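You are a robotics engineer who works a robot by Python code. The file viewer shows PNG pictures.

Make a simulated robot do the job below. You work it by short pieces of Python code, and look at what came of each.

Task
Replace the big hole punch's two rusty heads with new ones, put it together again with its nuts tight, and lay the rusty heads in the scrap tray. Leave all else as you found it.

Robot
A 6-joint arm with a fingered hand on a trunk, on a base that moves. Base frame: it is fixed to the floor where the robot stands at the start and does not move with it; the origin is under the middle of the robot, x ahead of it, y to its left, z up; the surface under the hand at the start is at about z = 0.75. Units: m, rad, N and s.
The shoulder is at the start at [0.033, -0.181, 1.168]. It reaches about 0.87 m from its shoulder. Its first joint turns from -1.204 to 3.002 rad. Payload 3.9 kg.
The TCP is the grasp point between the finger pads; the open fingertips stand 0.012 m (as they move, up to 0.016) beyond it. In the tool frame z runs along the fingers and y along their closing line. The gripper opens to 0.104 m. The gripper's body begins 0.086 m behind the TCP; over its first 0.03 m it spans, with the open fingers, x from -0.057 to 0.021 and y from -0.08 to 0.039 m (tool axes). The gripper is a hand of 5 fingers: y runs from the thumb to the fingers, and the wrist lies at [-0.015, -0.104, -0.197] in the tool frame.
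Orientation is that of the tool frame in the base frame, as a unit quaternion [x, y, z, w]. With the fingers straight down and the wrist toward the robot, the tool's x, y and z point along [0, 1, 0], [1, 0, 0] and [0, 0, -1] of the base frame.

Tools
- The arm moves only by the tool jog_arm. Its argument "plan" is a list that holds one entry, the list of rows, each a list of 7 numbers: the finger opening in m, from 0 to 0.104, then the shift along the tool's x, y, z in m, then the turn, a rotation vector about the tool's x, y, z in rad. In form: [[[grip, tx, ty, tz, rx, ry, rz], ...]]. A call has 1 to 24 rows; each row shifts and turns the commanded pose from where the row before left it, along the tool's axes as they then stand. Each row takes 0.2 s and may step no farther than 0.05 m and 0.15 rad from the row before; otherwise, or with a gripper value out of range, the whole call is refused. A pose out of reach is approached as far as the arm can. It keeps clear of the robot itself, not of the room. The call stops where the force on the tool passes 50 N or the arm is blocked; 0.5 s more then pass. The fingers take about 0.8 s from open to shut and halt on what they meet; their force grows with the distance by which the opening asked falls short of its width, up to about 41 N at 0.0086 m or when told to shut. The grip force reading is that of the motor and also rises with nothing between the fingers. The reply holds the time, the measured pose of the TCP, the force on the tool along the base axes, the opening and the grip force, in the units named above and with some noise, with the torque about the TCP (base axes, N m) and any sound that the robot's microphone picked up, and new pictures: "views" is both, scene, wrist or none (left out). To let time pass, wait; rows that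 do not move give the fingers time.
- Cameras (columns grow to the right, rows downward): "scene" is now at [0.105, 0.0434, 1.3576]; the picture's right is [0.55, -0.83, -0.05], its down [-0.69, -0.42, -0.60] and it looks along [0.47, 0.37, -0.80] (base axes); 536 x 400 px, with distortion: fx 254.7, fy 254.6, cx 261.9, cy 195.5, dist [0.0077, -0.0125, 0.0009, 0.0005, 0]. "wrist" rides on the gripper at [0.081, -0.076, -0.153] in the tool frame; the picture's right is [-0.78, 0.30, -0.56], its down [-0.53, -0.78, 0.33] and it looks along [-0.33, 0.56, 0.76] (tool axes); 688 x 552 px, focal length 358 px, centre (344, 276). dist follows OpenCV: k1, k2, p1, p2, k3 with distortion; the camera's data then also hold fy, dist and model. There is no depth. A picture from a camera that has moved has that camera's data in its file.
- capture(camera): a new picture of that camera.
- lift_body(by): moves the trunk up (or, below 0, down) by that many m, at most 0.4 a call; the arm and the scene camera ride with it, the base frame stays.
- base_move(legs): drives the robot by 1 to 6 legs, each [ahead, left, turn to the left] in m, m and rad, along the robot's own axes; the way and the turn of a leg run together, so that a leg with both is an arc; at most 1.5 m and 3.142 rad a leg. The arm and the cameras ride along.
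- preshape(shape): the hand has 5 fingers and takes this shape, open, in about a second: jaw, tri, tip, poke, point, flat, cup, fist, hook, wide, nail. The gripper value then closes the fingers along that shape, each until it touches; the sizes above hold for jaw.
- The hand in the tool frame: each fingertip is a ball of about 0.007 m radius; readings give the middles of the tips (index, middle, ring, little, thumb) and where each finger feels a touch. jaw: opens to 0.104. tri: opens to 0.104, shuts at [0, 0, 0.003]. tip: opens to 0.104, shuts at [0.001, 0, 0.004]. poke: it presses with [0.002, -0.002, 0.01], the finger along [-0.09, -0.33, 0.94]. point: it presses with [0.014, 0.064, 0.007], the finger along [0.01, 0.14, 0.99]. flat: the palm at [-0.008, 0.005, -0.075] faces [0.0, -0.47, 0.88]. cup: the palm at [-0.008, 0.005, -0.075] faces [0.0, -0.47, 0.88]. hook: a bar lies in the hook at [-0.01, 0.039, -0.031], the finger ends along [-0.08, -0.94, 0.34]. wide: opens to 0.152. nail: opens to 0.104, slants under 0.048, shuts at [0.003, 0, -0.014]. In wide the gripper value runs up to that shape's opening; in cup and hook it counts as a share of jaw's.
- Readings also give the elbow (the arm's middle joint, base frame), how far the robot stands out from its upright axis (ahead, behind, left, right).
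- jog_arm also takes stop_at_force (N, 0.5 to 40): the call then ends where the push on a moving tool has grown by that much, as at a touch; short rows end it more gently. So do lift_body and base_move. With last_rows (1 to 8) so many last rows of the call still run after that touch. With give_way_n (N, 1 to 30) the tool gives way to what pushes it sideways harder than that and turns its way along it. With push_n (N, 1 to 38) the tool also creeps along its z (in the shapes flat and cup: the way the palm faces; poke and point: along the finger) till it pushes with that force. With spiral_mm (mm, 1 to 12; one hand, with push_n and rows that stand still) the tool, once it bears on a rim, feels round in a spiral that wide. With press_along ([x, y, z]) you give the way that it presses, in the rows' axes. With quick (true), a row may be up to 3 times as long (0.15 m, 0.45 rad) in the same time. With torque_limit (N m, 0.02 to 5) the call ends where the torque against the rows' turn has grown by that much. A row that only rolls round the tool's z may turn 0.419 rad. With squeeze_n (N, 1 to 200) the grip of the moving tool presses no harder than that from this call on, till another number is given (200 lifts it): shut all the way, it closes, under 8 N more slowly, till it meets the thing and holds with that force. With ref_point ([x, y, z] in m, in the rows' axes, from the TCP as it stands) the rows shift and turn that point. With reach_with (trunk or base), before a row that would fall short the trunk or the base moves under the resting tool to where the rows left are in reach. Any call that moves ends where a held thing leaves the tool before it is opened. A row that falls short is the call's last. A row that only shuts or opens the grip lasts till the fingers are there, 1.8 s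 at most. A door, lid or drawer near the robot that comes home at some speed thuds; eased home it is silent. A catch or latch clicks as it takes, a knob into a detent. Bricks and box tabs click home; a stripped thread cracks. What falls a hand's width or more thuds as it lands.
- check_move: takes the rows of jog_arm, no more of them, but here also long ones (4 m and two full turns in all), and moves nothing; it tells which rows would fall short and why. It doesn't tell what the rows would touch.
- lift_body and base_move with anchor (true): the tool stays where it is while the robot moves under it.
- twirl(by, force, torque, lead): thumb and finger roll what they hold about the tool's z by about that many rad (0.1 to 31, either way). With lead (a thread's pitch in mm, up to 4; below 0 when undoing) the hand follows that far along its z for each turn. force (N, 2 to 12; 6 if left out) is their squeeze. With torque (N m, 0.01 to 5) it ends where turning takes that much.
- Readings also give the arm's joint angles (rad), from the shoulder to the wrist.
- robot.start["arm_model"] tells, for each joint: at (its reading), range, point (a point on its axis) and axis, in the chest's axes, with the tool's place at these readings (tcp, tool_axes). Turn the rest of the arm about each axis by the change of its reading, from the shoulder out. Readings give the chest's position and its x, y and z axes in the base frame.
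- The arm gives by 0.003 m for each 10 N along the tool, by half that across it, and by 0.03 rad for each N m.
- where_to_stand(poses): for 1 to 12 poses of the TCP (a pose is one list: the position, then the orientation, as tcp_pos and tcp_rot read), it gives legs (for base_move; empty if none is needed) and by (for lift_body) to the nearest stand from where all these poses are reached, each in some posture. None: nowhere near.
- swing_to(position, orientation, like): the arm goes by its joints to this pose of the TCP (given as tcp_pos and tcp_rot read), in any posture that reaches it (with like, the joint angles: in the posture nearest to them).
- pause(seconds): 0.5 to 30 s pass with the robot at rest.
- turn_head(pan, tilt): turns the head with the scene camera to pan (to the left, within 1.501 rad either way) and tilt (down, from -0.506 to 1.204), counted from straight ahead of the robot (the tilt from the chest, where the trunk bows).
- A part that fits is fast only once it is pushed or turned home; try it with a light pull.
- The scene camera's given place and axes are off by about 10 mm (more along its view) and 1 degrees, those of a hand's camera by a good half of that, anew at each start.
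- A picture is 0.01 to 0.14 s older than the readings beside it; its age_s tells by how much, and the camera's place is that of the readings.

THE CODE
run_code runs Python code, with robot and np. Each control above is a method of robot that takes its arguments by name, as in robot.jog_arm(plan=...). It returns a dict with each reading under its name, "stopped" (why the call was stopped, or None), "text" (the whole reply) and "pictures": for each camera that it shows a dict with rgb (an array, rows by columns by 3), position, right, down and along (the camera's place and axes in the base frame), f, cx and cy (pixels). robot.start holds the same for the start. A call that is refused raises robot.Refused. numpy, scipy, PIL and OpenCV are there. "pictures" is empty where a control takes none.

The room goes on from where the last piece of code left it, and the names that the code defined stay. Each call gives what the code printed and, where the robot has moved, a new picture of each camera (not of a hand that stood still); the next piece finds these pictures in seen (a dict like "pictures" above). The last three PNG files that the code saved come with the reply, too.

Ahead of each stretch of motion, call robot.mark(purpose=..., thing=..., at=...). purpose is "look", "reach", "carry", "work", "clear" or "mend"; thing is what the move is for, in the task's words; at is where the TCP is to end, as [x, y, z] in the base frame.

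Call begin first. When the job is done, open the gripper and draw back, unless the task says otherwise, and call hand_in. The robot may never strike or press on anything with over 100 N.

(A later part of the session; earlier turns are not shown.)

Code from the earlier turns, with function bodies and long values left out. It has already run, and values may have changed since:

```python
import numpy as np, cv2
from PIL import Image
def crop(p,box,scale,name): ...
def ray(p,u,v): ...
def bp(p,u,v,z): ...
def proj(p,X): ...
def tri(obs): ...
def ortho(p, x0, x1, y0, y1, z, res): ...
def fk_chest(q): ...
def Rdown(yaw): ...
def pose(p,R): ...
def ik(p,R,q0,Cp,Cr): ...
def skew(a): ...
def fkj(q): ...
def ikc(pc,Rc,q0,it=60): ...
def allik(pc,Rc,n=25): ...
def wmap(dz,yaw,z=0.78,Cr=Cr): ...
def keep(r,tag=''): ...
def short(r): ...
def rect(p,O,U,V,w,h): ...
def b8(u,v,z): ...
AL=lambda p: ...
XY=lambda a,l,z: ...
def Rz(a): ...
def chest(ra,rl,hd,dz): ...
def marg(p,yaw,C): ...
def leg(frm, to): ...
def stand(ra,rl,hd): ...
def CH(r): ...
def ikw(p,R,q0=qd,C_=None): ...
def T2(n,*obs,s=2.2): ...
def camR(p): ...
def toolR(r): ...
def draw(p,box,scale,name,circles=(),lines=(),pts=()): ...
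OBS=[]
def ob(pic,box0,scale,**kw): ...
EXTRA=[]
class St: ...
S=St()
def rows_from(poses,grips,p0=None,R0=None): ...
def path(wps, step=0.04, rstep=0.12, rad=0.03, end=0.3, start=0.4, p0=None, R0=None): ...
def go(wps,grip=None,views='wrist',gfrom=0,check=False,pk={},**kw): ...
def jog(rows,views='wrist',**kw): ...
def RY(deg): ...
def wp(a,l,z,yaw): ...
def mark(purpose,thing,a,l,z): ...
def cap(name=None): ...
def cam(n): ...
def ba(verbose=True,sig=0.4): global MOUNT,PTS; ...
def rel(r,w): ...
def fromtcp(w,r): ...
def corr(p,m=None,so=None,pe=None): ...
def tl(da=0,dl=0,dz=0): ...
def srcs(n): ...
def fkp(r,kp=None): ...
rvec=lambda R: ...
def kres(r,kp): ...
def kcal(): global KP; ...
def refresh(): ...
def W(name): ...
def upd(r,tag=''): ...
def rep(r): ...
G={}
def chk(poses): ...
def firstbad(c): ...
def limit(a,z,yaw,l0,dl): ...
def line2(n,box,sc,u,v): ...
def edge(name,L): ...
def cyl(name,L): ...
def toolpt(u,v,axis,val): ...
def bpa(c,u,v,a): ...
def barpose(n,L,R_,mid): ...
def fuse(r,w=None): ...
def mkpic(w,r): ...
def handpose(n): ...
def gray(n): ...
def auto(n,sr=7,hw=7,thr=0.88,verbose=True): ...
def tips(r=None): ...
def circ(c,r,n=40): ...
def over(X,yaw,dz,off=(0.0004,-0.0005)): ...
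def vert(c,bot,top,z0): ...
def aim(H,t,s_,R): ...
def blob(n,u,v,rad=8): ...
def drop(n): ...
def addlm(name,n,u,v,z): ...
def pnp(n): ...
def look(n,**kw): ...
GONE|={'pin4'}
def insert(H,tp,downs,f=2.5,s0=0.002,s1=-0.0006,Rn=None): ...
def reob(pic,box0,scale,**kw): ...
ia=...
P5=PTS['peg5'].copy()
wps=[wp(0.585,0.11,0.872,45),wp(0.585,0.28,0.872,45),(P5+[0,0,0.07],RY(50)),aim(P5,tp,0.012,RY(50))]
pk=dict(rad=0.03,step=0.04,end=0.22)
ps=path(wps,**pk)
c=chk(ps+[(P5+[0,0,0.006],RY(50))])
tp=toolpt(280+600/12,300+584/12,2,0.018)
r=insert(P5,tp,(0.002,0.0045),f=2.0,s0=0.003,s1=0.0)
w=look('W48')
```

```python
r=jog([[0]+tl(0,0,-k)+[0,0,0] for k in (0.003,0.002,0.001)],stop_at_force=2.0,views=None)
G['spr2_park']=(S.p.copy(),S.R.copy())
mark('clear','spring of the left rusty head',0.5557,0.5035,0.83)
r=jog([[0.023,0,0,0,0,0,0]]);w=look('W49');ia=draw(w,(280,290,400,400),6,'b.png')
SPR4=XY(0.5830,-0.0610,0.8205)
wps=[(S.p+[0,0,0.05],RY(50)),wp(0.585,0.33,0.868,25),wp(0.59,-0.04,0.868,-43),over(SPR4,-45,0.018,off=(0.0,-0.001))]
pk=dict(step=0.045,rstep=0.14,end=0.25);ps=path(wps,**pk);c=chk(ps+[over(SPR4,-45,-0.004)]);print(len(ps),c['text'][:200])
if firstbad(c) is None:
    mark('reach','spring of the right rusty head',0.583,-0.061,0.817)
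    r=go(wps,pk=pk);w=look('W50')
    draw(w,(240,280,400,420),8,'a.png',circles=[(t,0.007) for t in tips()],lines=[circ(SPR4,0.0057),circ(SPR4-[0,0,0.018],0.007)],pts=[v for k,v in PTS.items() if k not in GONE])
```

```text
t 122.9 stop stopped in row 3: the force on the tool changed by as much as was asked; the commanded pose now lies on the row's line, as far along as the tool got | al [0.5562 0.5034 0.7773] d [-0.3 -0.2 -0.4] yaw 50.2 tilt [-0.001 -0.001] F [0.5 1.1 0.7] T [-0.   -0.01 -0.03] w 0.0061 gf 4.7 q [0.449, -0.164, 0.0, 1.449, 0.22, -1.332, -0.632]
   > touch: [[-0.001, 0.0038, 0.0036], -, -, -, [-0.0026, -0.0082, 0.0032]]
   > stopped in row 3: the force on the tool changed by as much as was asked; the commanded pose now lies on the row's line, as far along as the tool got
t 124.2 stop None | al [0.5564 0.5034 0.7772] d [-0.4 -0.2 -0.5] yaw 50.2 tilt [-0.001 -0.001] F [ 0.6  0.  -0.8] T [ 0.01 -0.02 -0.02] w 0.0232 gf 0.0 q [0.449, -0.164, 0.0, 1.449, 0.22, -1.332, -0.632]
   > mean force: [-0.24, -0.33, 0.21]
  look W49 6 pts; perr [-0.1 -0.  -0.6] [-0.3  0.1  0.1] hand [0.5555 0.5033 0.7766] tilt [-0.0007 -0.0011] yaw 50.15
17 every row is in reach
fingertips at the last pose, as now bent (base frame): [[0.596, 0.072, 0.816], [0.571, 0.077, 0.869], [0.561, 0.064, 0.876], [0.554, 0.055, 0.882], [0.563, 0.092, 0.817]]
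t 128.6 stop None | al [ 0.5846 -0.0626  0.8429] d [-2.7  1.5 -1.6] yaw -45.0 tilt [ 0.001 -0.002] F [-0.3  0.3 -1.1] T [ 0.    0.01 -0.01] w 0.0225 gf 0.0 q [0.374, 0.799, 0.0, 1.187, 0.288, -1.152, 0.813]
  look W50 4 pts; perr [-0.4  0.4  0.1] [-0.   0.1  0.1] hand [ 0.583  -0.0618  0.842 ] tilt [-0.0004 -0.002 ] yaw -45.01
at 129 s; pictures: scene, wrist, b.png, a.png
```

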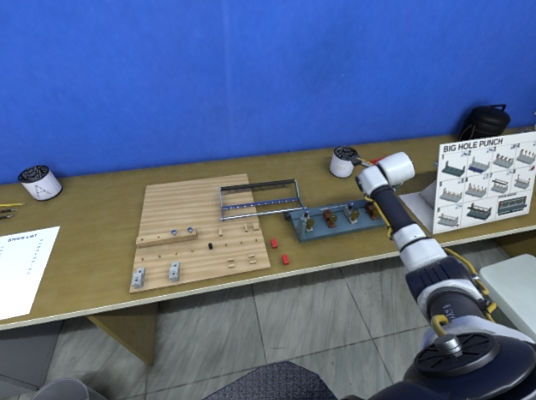

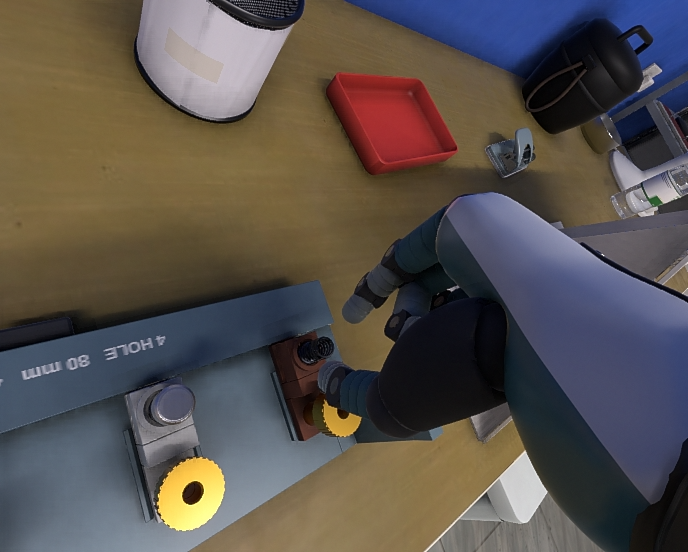

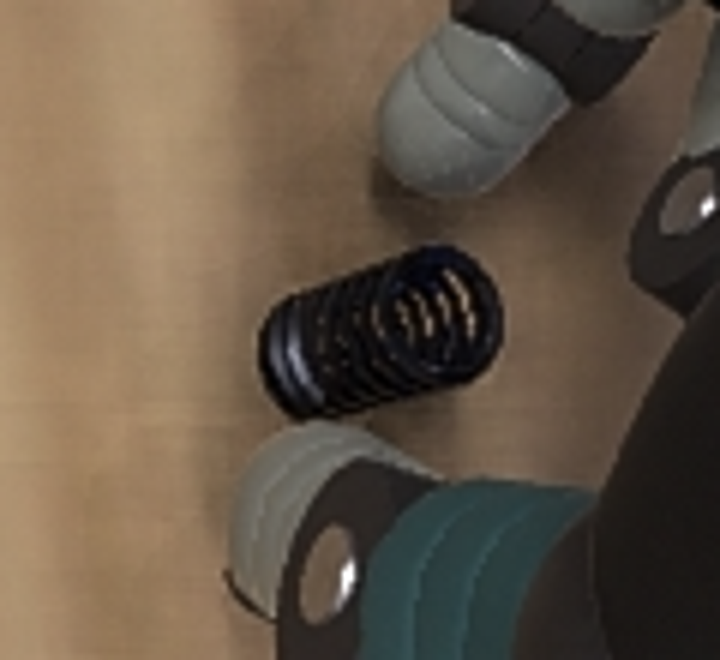

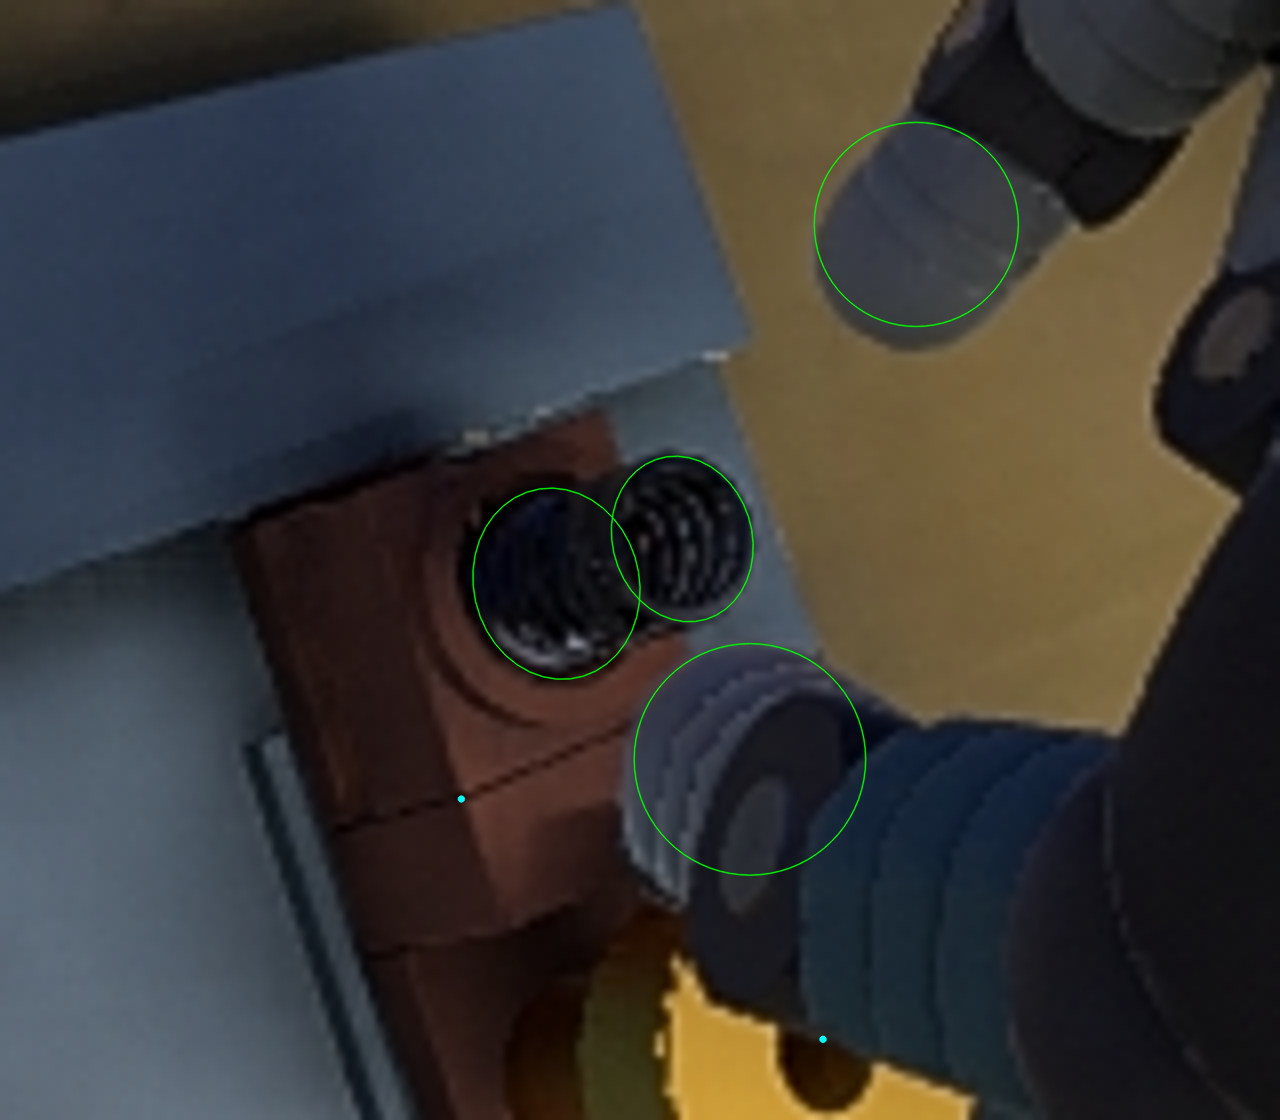

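```python
r=go([over(SPR4,-45,-0.0035,off=(0.0004,-0.001))],pk=dict(step=0.01),stop_at_force=2.5)
w=look('W51');t=S.R.T@(SPR4-S.p);print('spring in tool',t,r['fingertips'])
ia=draw(w,(280,290,400,400),4,None,lines=[circ(SPR4,0.0057)])
d=t-[0.0004,-0.001,-0.0032];d=np.where(np.abs(d)>0.0005,d,0)
assert np.abs(d).max()<0.003
rows=[[S.grip]+list(d)+[0,0,0]] if np.any(d) else []
r=jog(rows+[[0,0,0,0,0,0,0]],squeeze_n=7);w=look('W52');print(r['fingertips'])
G['spr4']=(S.p.copy(),S.R.copy())
ia=np.hstack([ia,draw(w,(280,290,400,400),4,None)])
if r['grip_force']>2 and 'touch' in r['text']:
    mark('carry','spring of the right rusty head',0.583,-0.061,0.85)
    r=jog([[0]+tl(0,0,k)+[0,0,0] for k in (0.003,0.005,0.01,0.01,0.005)],stop_at_force=6)
    w=look('W53');print(r['fingertips'])
    ia=np.hstack([ia,draw(w,(270,290,390,400),4,None)])
Image.fromarray(ia).save('a.png')
```

```text
t 130.2 stop None | al [ 0.5841 -0.0633  0.8174] d [-1.2  1.9 -0.4] yaw -45.0 tilt [-0.001 -0.004] F [ 0.2 -0.4  0.3] T [ 0.01 -0.01 -0.03] w 0.0225 gf 0.1 q [0.382, 0.761, 0.0, 1.115, 0.253, -1.087, 0.805]
  look W51 1 pts; perr [0. 0. 0.] [0. 0. 0.] hand [ 0.5836 -0.0625  0.8171] tilt [-0.0009 -0.0025] yaw -45.04
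spring in tool [ 0.0006 -0.0015 -0.0034] [[0.0001, 0.0203, 0.0043], [-0.0088, -0.0035, -0.0484], [-0.0247, -0.0068, -0.0561], [-0.0358, -0.0078, -0.0617], [0.0002, -0.0193, 0.0026]]
t 131.5 stop None | al [ 0.5842 -0.0634  0.8173] d [-1.3  1.7 -0.3] yaw -45.0 tilt [-0.001 -0.004] F [ 0.2 -0.5  0. ] T [-0.02  0.06  0.07] w 0.0086 gf 3.4 q [0.382, 0.761, 0.0, 1.115, 0.253, -1.087, 0.805]
   > mean force: [0.17, 0.06, 0.13]
   > touch: [[0.0021, 0.0057, 0.0036], -, -, -, [0.0018, -0.0081, 0.0025]]
  look W52 2 pts; perr [0. 0. 0.] [0. 0. 0.] hand [ 0.5837 -0.0626  0.8171] tilt [-0.0008 -0.0024] yaw -45.04
[[0.0008, 0.0088, 0.0037], [-0.0088, -0.0037, -0.0518], [-0.0248, -0.0062, -0.0593], [-0.0359, -0.0081, -0.065], [-0.0003, -0.0129, 0.003]]
t 133.3 stop None | al [ 0.585  -0.0627  0.8513] d [-1.5  0.5  0.7] yaw -44.9 tilt [-0.    -0.002] F [ 0.2 -0.   0.4] T [ 0.    0.   -0.01] w 0.0078 gf 3.8 q [0.377, 0.81, 0.0, 1.204, 0.298, -1.173, 0.812]
   > touch: [[0.0007, 0.0035, 0.0038], -, -, -, [0.002, -0.0077, 0.0024]]
  look W53 4 pts; perr [-0.6  0.8 -0.2] [-0.1  0.2 -0.1] hand [ 0.5837 -0.0619  0.851 ] tilt [-0.0008 -0.002 ] yaw -45.02
[[0.0008, 0.0088, 0.0037], [-0.0087, -0.0035, -0.0543], [-0.0254, -0.006, -0.0616], [-0.0375, -0.0064, -0.068], [-0.0002, -0.014, 0.003]]
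at 133 s; pictures: scene, wrist, a.png
```

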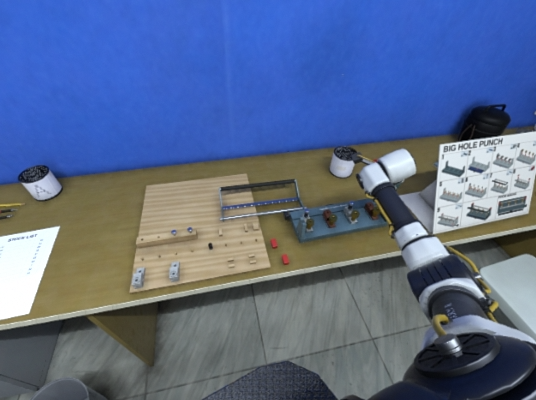

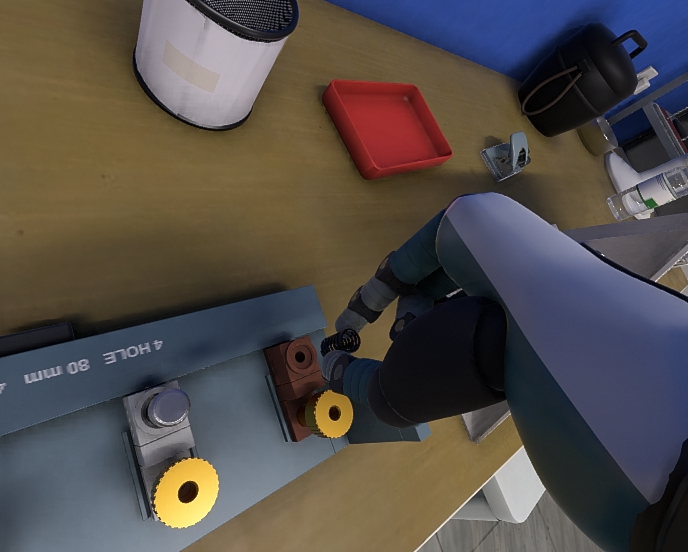

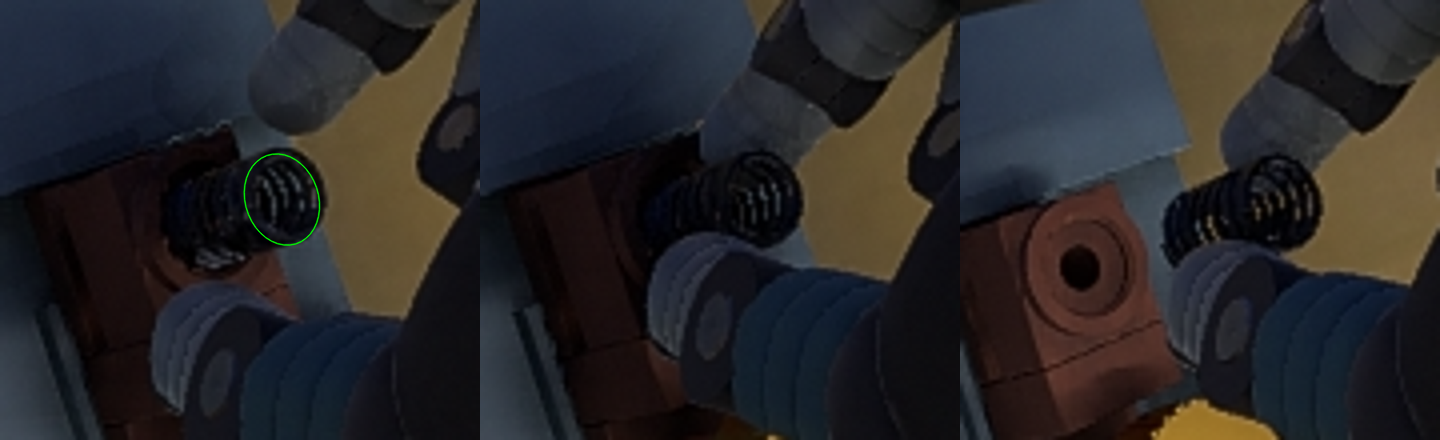

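```python
ob('W53',(270,290),4,bore4=(120,268))
tp=toolpt(329,348,2,0.0176);P6=PTS['peg6'].copy()
wps=[wp(0.586,-0.045,0.872,-43),wp(0.585,0.28,0.872,15),(P6+[0,0,0.07],RY(33)),aim(P6,tp,0.013,RY(33))]
pk=dict(rad=0.03,step=0.043,rstep=0.14,end=0.22);ps=path(wps,**pk);c=chk(ps+[(P6+[0,0,0.006],RY(33))]);print(len(ps),c['text'][:200])
if firstbad(c) is None:
    mark('carry','spring of the right rusty head',0.5543,0.454,0.777)
    r=go(wps,pk=pk);w=look('W54')
    draw(w,(280,300,380,390),10,'a.png',lines=[circ(P6,0.003)])
```

```text
17 every row is in reach
fingertips at the last pose, as now bent (base frame): [[0.434, 0.583, 0.77], [0.433, 0.567, 0.828], [0.443, 0.554, 0.836], [0.452, 0.546, 0.842], [0.419, 0.565, 0.771]]
t 137.1 stop None | al [0.5487 0.4582 0.797 ] d [ 0.1  0.3 -0.4] yaw 33.0 tilt [0.002 0.005] F [-0.2 -0.3 -0.1] T [ 0.01 -0.02  0.  ] w 0.0068 gf 6.6 q [0.356, -0.143, 0.0, 1.625, 0.082, -1.328, -0.354]
   > touch: [[0.0003, 0.0054, 0.0038], -, -, -, [0.0009, -0.0069, 0.0035]]
  look W54 3 pts; perr [ 0.  -0.  -0.1] [-0.   0.3 -0.4] hand [0.5492 0.458  0.7964] tilt [0.0017 0.005 ] yaw 32.93
at 137 s; pictures: scene, wrist, a.png
```

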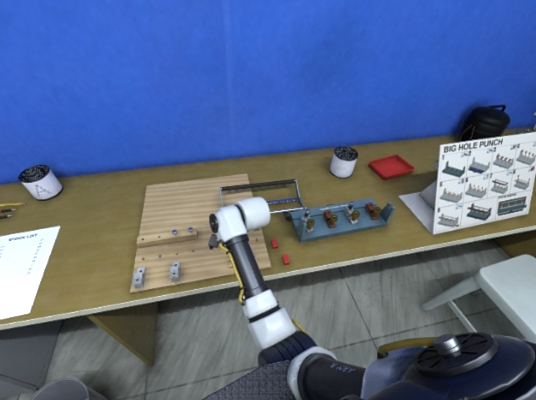

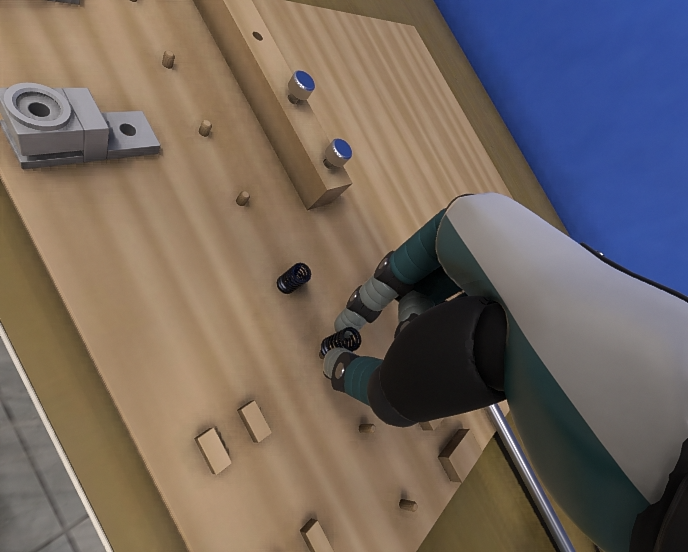

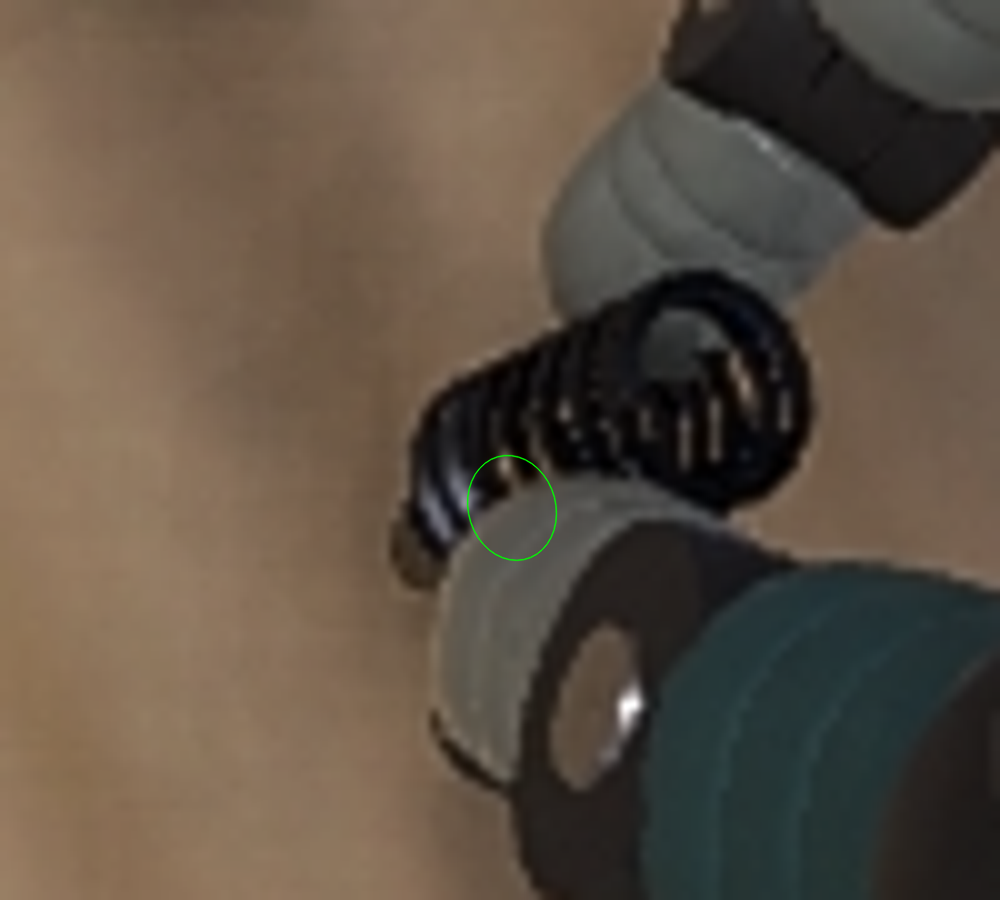

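```python
w=cam('W54');Pb=bp(w,280+433/10,300+538/10,0.7585);print(AL(Pb),AL(P6))
tp=toolpt(280+497/10,300+480/10,2,0.0176);print(tp,toolpt(280+710/10,300+388/10,2,-0.0034))
Pt=(P6+Pb+[0,0,0.0105])/2
r=insert(Pt,tp,(0.002,0.0045),f=2.0,s0=0.003,s1=0.0)
w=look('W55');print('bottom now',AL(S.p+S.R@tp))
draw(w,(280,300,380,390),8,'a.png',lines=[circ(Pt-[0,0,0.0105],0.003)])
```

```text
[0.5551 0.4534 0.7585] [0.5543 0.4538 0.7689]
[-0.0002 -0.0015  0.0176] [ 0.0005 -0.0009 -0.0034]
moves [ 0.005  -0.0031 -0.0073] [ 0.0066 -0.0035 -0.0098]
t 138.9 stop None | al [0.5559 0.4538 0.7825] d [ 0.6  1.2 -0.7] yaw 33.0 tilt [0.003 0.005] F [-0.3 -0.   0.6] T [0.03 0.03 0.  ] w 0.0068 gf 7.1 q [0.363, -0.12, 0.0, 1.569, 0.106, -1.278, -0.358]
   > touch: [[0.0011, 0.0049, 0.0036], -, -, -, [0.002, -0.0073, 0.0034]]
  look W55 4 pts; perr [-0.2 -0.6 -0.2] [ 0.7  0.2 -0.5] hand [0.5559 0.4534 0.7821] tilt [0.0024 0.0065] yaw 32.94
bottom now [0.5548 0.4526 0.7645]
at 139 s; pictures: scene, wrist, a.png
```

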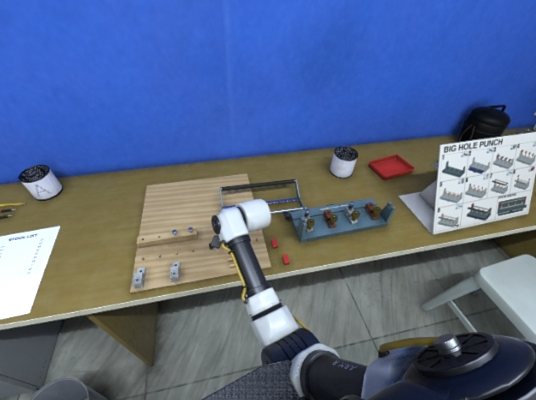

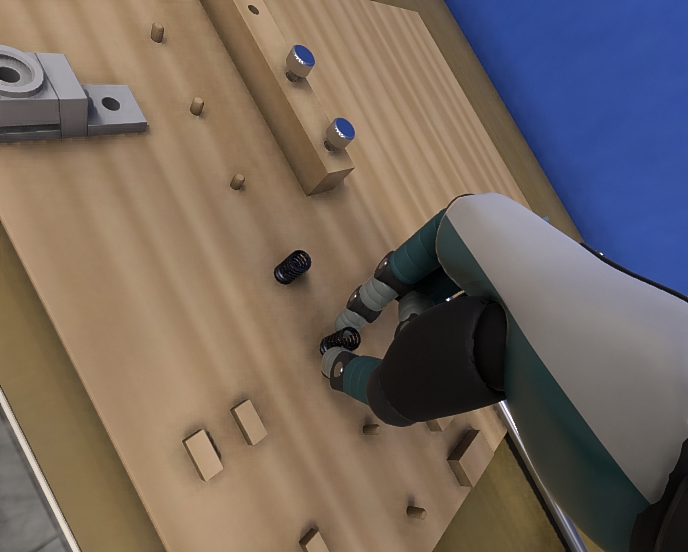

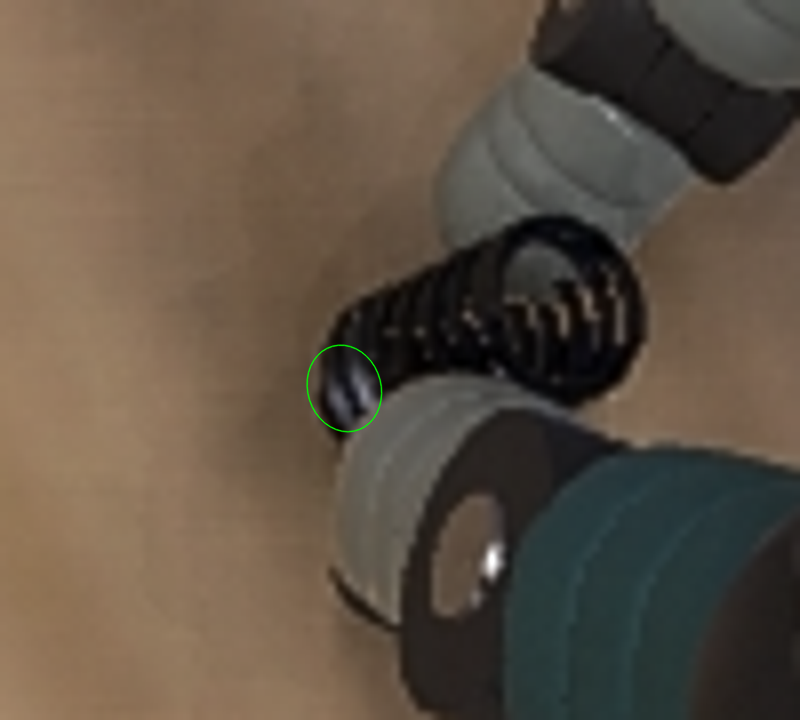

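```python
r=jog([[0]+tl(0,dl,-k)+[0,0,0] for dl,k in ((0.0005,0.003),(0,0.002),(0,0.0012))],stop_at_force=2.0,views=None)
G['spr4_park']=(S.p.copy(),S.R.copy())
mark('clear','spring of the right rusty head',0.5559,0.4538,0.83)
r=jog([[0.023,0,0,0,0,0,0]]);w=look('W56');ia=draw(w,(280,290,400,400),4,'b.png')
print('middle DIP',toolpt(391,325,0,-0.001))
N2=PTS['nut2'].copy()
wps=[(S.p+[0,0,0.05],RY(33)),wp(0.575,0.30,0.868,33),wp(0.555,0.11,0.868,30),over(N2,30,0.02,off=(0.0004,-0.001))]
pk=dict(step=0.04,end=0.25);ps=path(wps,**pk);c=chk(ps+[over(N2,30,-0.004)]);print(len(ps),c['text'][:200])
if firstbad(c) is None:
    mark('reach','nut of the left rusty head',0.5475,0.099,0.8145)
    r=go(wps,pk=pk,grip=0.036,gfrom=3);w=look('W57')
    draw(w,(240,280,400,420),7,'a.png',circles=[(t,0.007) for t in tips()],lines=[circ(N2,0.012),circ(N2-[0,0,0.012],0.012)],pts=[v for k,v in PTS.items() if k not in GONE])
```

```text
t 140.5 stop None | al [0.5558 0.4541 0.7764] d [ 1.9 -0.1  0.3] yaw 33.0 tilt [0.002 0.005] F [ 0.5 -0.1  1.2] T [ 0.01  0.03 -0.01] w 0.0068 gf 7.2 q [0.36, -0.119, 0.0, 1.553, 0.108, -1.26, -0.36]
   > touch: [[0.0017, 0.0045, 0.004], -, -, -, [0.0016, -0.0076, 0.0025]]
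t 141.8 stop None | al [0.5561 0.4542 0.7761] d [ 2.6 -0.5 -1.3] yaw 32.9 tilt [0.003 0.006] F [ 0.4  0.1 -0.2] T [0.01 0.01 0.  ] w 0.0237 gf 0.2 q [0.36, -0.119, 0.0, 1.552, 0.108, -1.258, -0.36]
   > mean force: [-0.17, 0.29, 0.45]
  look W56 4 pts; perr [-0.2 -0.4 -0.2] [-0.5 -0.7  2.4] hand [0.5567 0.4536 0.7755] tilt [0.0033 0.0054] yaw 33.06
middle DIP [-0.001   0.0003 -0.0319]
13 every row is in reach
fingertips at the last pose, as now bent (base frame): [[0.52, 0.242, 0.81], [0.509, 0.221, 0.864], [0.519, 0.206, 0.872], [0.526, 0.197, 0.878], [0.492, 0.215, 0.811]]
t 145.6 stop None | al [0.5467 0.0988 0.8383] d [1.4 1.1 1.2] yaw 29.9 tilt [-0.006 -0.003] F [-0.7 -0.4 -0.2] T [0.02 0.01 0.01] w 0.0356 gf 0.0 q [0.113, 0.967, 0.0, 1.593, 1.162, -1.044, -0.335]
  look W57 9 pts; perr [ 0.4  0.6 -0.3] [ 0.2 -0.2 -0.4] hand [0.5474 0.1001 0.8388] tilt [-0.0055 -0.0025] yaw 29.90
at 146 s; pictures: scene, wrist, b.png, a.png
```

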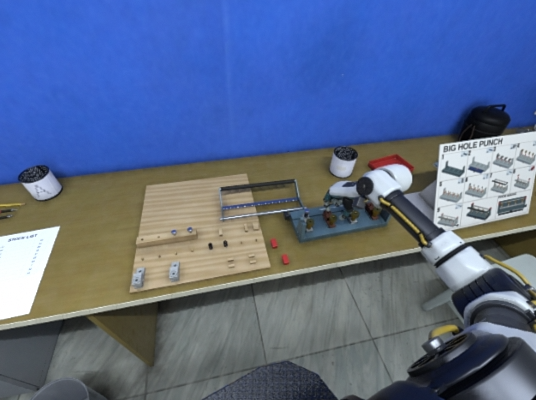

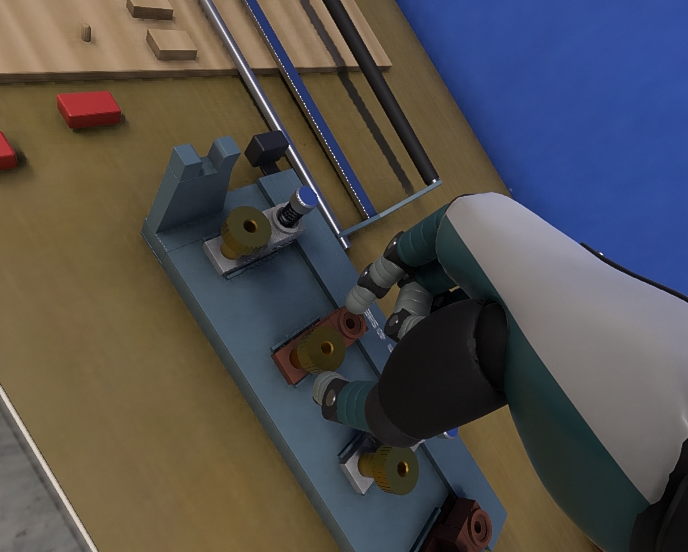

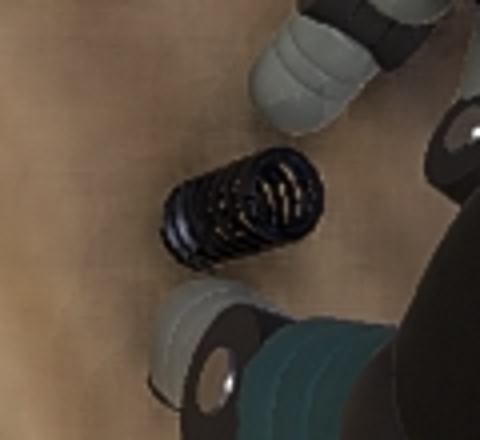

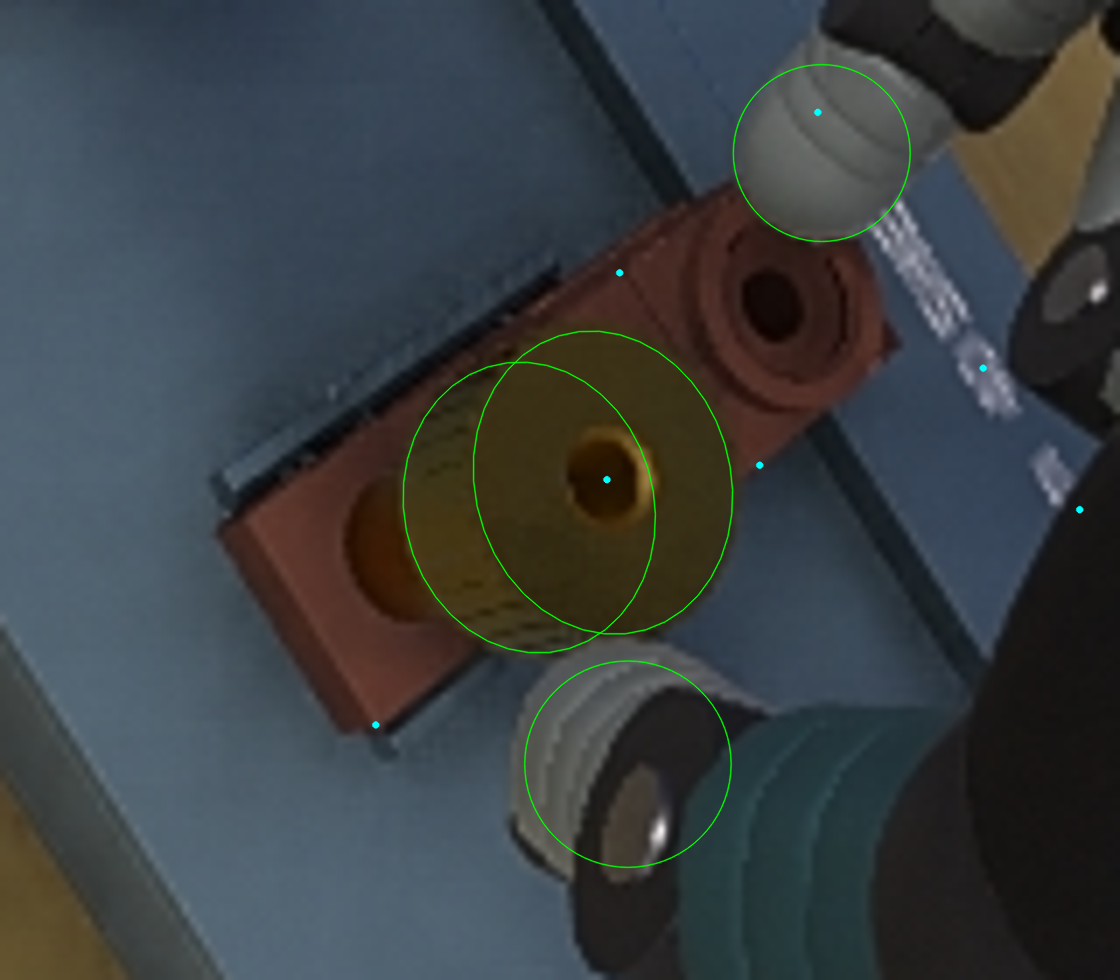

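```python
import inspect
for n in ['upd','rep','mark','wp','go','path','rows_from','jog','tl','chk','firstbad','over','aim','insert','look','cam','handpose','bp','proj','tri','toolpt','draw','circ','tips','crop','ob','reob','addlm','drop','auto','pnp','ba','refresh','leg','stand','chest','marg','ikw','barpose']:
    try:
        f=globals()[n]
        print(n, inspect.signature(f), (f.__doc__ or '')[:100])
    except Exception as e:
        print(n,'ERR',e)
print(AL(S.p), S.grip, S.st)
print({k:np.round(AL(v),4).tolist() for k,v in PTS.items()})
print(GONE)
print(S.r['text'])
```

```text
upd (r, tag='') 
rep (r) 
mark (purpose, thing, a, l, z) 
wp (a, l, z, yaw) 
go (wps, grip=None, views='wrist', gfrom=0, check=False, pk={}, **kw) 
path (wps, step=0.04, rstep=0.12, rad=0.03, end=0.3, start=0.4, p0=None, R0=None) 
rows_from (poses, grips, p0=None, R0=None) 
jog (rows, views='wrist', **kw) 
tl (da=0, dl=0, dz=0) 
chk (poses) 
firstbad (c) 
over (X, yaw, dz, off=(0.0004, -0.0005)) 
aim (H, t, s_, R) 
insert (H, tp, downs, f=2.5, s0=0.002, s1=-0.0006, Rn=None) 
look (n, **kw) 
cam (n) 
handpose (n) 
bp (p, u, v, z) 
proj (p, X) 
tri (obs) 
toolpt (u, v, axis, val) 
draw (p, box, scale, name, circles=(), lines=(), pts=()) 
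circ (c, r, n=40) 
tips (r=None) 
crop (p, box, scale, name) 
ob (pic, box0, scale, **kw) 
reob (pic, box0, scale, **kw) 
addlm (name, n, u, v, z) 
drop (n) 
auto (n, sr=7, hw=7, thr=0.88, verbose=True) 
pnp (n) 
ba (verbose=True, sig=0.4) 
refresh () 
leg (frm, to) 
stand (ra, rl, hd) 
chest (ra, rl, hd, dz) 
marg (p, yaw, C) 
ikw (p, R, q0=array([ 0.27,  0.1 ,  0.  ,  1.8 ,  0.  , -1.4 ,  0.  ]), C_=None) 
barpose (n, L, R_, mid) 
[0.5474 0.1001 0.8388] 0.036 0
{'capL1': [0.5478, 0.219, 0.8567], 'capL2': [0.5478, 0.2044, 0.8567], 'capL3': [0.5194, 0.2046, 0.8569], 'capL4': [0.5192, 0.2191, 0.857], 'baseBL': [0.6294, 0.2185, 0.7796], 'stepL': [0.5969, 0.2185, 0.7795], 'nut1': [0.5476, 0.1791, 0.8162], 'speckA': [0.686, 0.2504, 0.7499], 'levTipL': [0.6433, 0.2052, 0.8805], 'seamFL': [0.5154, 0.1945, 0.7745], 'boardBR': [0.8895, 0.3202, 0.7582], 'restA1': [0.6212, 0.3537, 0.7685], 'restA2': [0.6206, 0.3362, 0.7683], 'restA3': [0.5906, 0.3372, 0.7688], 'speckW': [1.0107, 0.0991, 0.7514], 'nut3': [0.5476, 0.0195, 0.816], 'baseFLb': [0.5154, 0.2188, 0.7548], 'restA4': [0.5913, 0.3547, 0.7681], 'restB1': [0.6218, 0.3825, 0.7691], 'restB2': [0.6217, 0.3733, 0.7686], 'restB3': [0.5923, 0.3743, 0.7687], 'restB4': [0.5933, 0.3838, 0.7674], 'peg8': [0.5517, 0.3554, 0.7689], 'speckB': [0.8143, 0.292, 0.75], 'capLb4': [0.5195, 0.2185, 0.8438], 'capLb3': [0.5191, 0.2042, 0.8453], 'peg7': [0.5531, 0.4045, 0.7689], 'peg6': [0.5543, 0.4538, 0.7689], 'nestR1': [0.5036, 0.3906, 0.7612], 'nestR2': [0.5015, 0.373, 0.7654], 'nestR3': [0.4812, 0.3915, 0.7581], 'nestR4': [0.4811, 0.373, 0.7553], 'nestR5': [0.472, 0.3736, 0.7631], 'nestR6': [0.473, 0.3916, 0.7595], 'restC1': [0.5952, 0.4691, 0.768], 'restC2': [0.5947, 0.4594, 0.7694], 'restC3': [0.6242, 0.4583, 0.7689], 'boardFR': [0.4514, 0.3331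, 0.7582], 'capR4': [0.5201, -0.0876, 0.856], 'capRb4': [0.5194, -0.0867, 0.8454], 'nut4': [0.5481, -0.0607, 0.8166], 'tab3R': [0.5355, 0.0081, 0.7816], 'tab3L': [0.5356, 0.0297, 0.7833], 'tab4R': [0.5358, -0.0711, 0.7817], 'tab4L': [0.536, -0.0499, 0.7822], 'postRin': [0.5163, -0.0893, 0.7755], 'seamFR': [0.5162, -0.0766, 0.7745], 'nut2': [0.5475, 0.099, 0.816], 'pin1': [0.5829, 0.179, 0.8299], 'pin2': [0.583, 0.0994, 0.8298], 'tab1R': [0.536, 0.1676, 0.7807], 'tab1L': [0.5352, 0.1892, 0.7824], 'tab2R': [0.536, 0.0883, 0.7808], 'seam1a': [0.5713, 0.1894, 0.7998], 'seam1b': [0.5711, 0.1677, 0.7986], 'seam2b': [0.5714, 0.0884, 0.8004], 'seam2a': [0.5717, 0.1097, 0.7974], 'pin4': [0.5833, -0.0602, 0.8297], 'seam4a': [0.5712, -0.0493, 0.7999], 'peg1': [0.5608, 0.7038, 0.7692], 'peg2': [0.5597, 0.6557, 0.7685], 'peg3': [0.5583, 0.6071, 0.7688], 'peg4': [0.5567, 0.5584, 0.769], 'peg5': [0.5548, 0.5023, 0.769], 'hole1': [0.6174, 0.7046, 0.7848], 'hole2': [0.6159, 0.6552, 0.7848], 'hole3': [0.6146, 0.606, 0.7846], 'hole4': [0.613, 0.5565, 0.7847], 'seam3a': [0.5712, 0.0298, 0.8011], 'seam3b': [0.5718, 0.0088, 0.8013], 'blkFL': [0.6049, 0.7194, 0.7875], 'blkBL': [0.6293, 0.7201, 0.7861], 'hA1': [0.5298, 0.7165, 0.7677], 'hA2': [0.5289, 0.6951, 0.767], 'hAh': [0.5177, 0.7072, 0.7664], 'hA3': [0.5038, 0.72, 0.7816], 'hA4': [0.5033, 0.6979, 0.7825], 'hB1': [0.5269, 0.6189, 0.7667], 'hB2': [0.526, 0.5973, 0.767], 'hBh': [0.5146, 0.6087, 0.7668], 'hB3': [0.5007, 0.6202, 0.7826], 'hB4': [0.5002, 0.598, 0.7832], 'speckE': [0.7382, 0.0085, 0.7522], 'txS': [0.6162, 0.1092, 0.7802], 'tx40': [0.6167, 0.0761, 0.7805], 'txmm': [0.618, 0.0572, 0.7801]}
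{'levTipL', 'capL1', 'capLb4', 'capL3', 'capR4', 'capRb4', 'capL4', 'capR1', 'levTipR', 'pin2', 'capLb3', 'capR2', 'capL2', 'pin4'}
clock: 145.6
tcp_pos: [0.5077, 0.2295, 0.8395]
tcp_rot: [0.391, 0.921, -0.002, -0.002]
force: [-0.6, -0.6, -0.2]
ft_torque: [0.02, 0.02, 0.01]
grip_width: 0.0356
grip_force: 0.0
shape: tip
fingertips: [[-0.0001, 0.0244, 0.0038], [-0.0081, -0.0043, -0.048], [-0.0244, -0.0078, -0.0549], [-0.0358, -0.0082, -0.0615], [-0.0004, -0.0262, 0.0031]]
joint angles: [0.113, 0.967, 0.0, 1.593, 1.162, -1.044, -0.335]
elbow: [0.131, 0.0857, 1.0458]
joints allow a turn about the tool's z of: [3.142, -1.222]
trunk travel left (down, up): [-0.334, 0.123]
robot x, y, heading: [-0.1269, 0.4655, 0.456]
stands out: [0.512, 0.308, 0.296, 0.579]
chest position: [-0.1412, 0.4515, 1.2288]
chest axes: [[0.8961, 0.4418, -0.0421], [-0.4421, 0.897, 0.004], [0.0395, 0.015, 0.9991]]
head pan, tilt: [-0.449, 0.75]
at 146 s; pictures: none, as the robot has not moved
```

```python
from PIL import Image
c=cam('W57')
Image.fromarray(c['rgb']).resize((1376,1104),Image.LANCZOS).save('w57.png')
print(N2, AL(N2))
print(over(N2,30,-0.0015))
import dis
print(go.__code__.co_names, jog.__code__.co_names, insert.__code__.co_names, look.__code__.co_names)
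```

```text
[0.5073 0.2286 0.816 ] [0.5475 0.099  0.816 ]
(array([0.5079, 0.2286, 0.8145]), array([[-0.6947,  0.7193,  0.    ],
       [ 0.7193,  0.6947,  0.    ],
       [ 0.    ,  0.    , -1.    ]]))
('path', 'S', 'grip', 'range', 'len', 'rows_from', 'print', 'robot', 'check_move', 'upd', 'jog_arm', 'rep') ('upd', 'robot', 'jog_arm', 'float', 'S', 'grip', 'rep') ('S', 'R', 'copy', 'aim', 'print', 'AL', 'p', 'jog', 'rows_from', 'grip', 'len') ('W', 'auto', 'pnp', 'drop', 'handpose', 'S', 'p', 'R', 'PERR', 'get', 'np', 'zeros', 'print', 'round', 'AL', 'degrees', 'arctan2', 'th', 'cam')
at 146 s; pictures: w57.png
```

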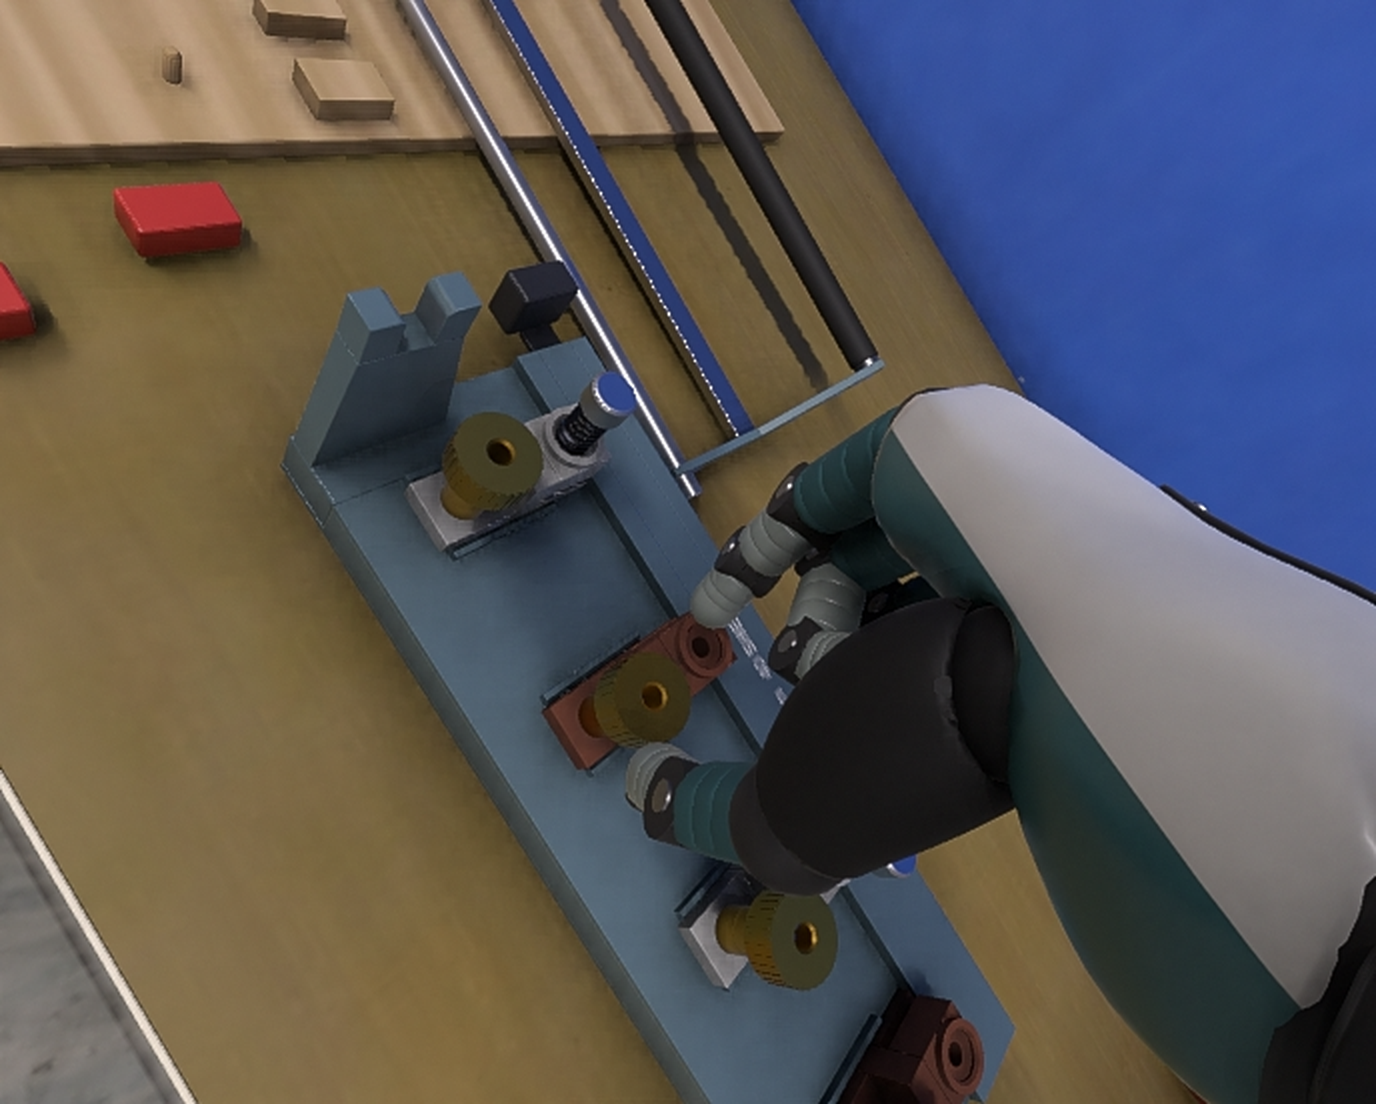

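```python
mark('reach','brass thumb nut of rusty head 2',0.5475,0.099,0.8145)
p,R=over(N2,30,-0.0015)
mid=(S.p*0.45+p*0.55); mid[:2]=p[:2]
r=jog(rows_from([(mid,R),(p+np.array([0,0,0.003]),R),(p,R)],[0.036]*3),views='wrist',stop_at_force=4)
c=look('W58')
draw(c,(250,250,430,430),6,'a.png',circles=[(N2,0.012),(N2-np.array([0,0,0.012]),0.012)])
```

```text
t 147.1 stop None | al [0.5477 0.0978 0.8129] d [0.3 0.8 0.1] yaw 29.9 tilt [ 0.003 -0.003] F [-0.3 -0.2 -1.2] T [-0.02 -0.01 -0.01] w 0.0356 gf 0.1 q [0.122, 0.909, 0.0, 1.536, 1.134, -1.021, -0.396]
  look W58 7 pts; perr [0.1 0.1 0.6] [-0.3  1.3 -1.1] hand [0.5478 0.0983 0.8136] tilt [ 0.002  -0.0033] yaw 29.86
at 147 s; pictures: scene, wrist, a.png
```

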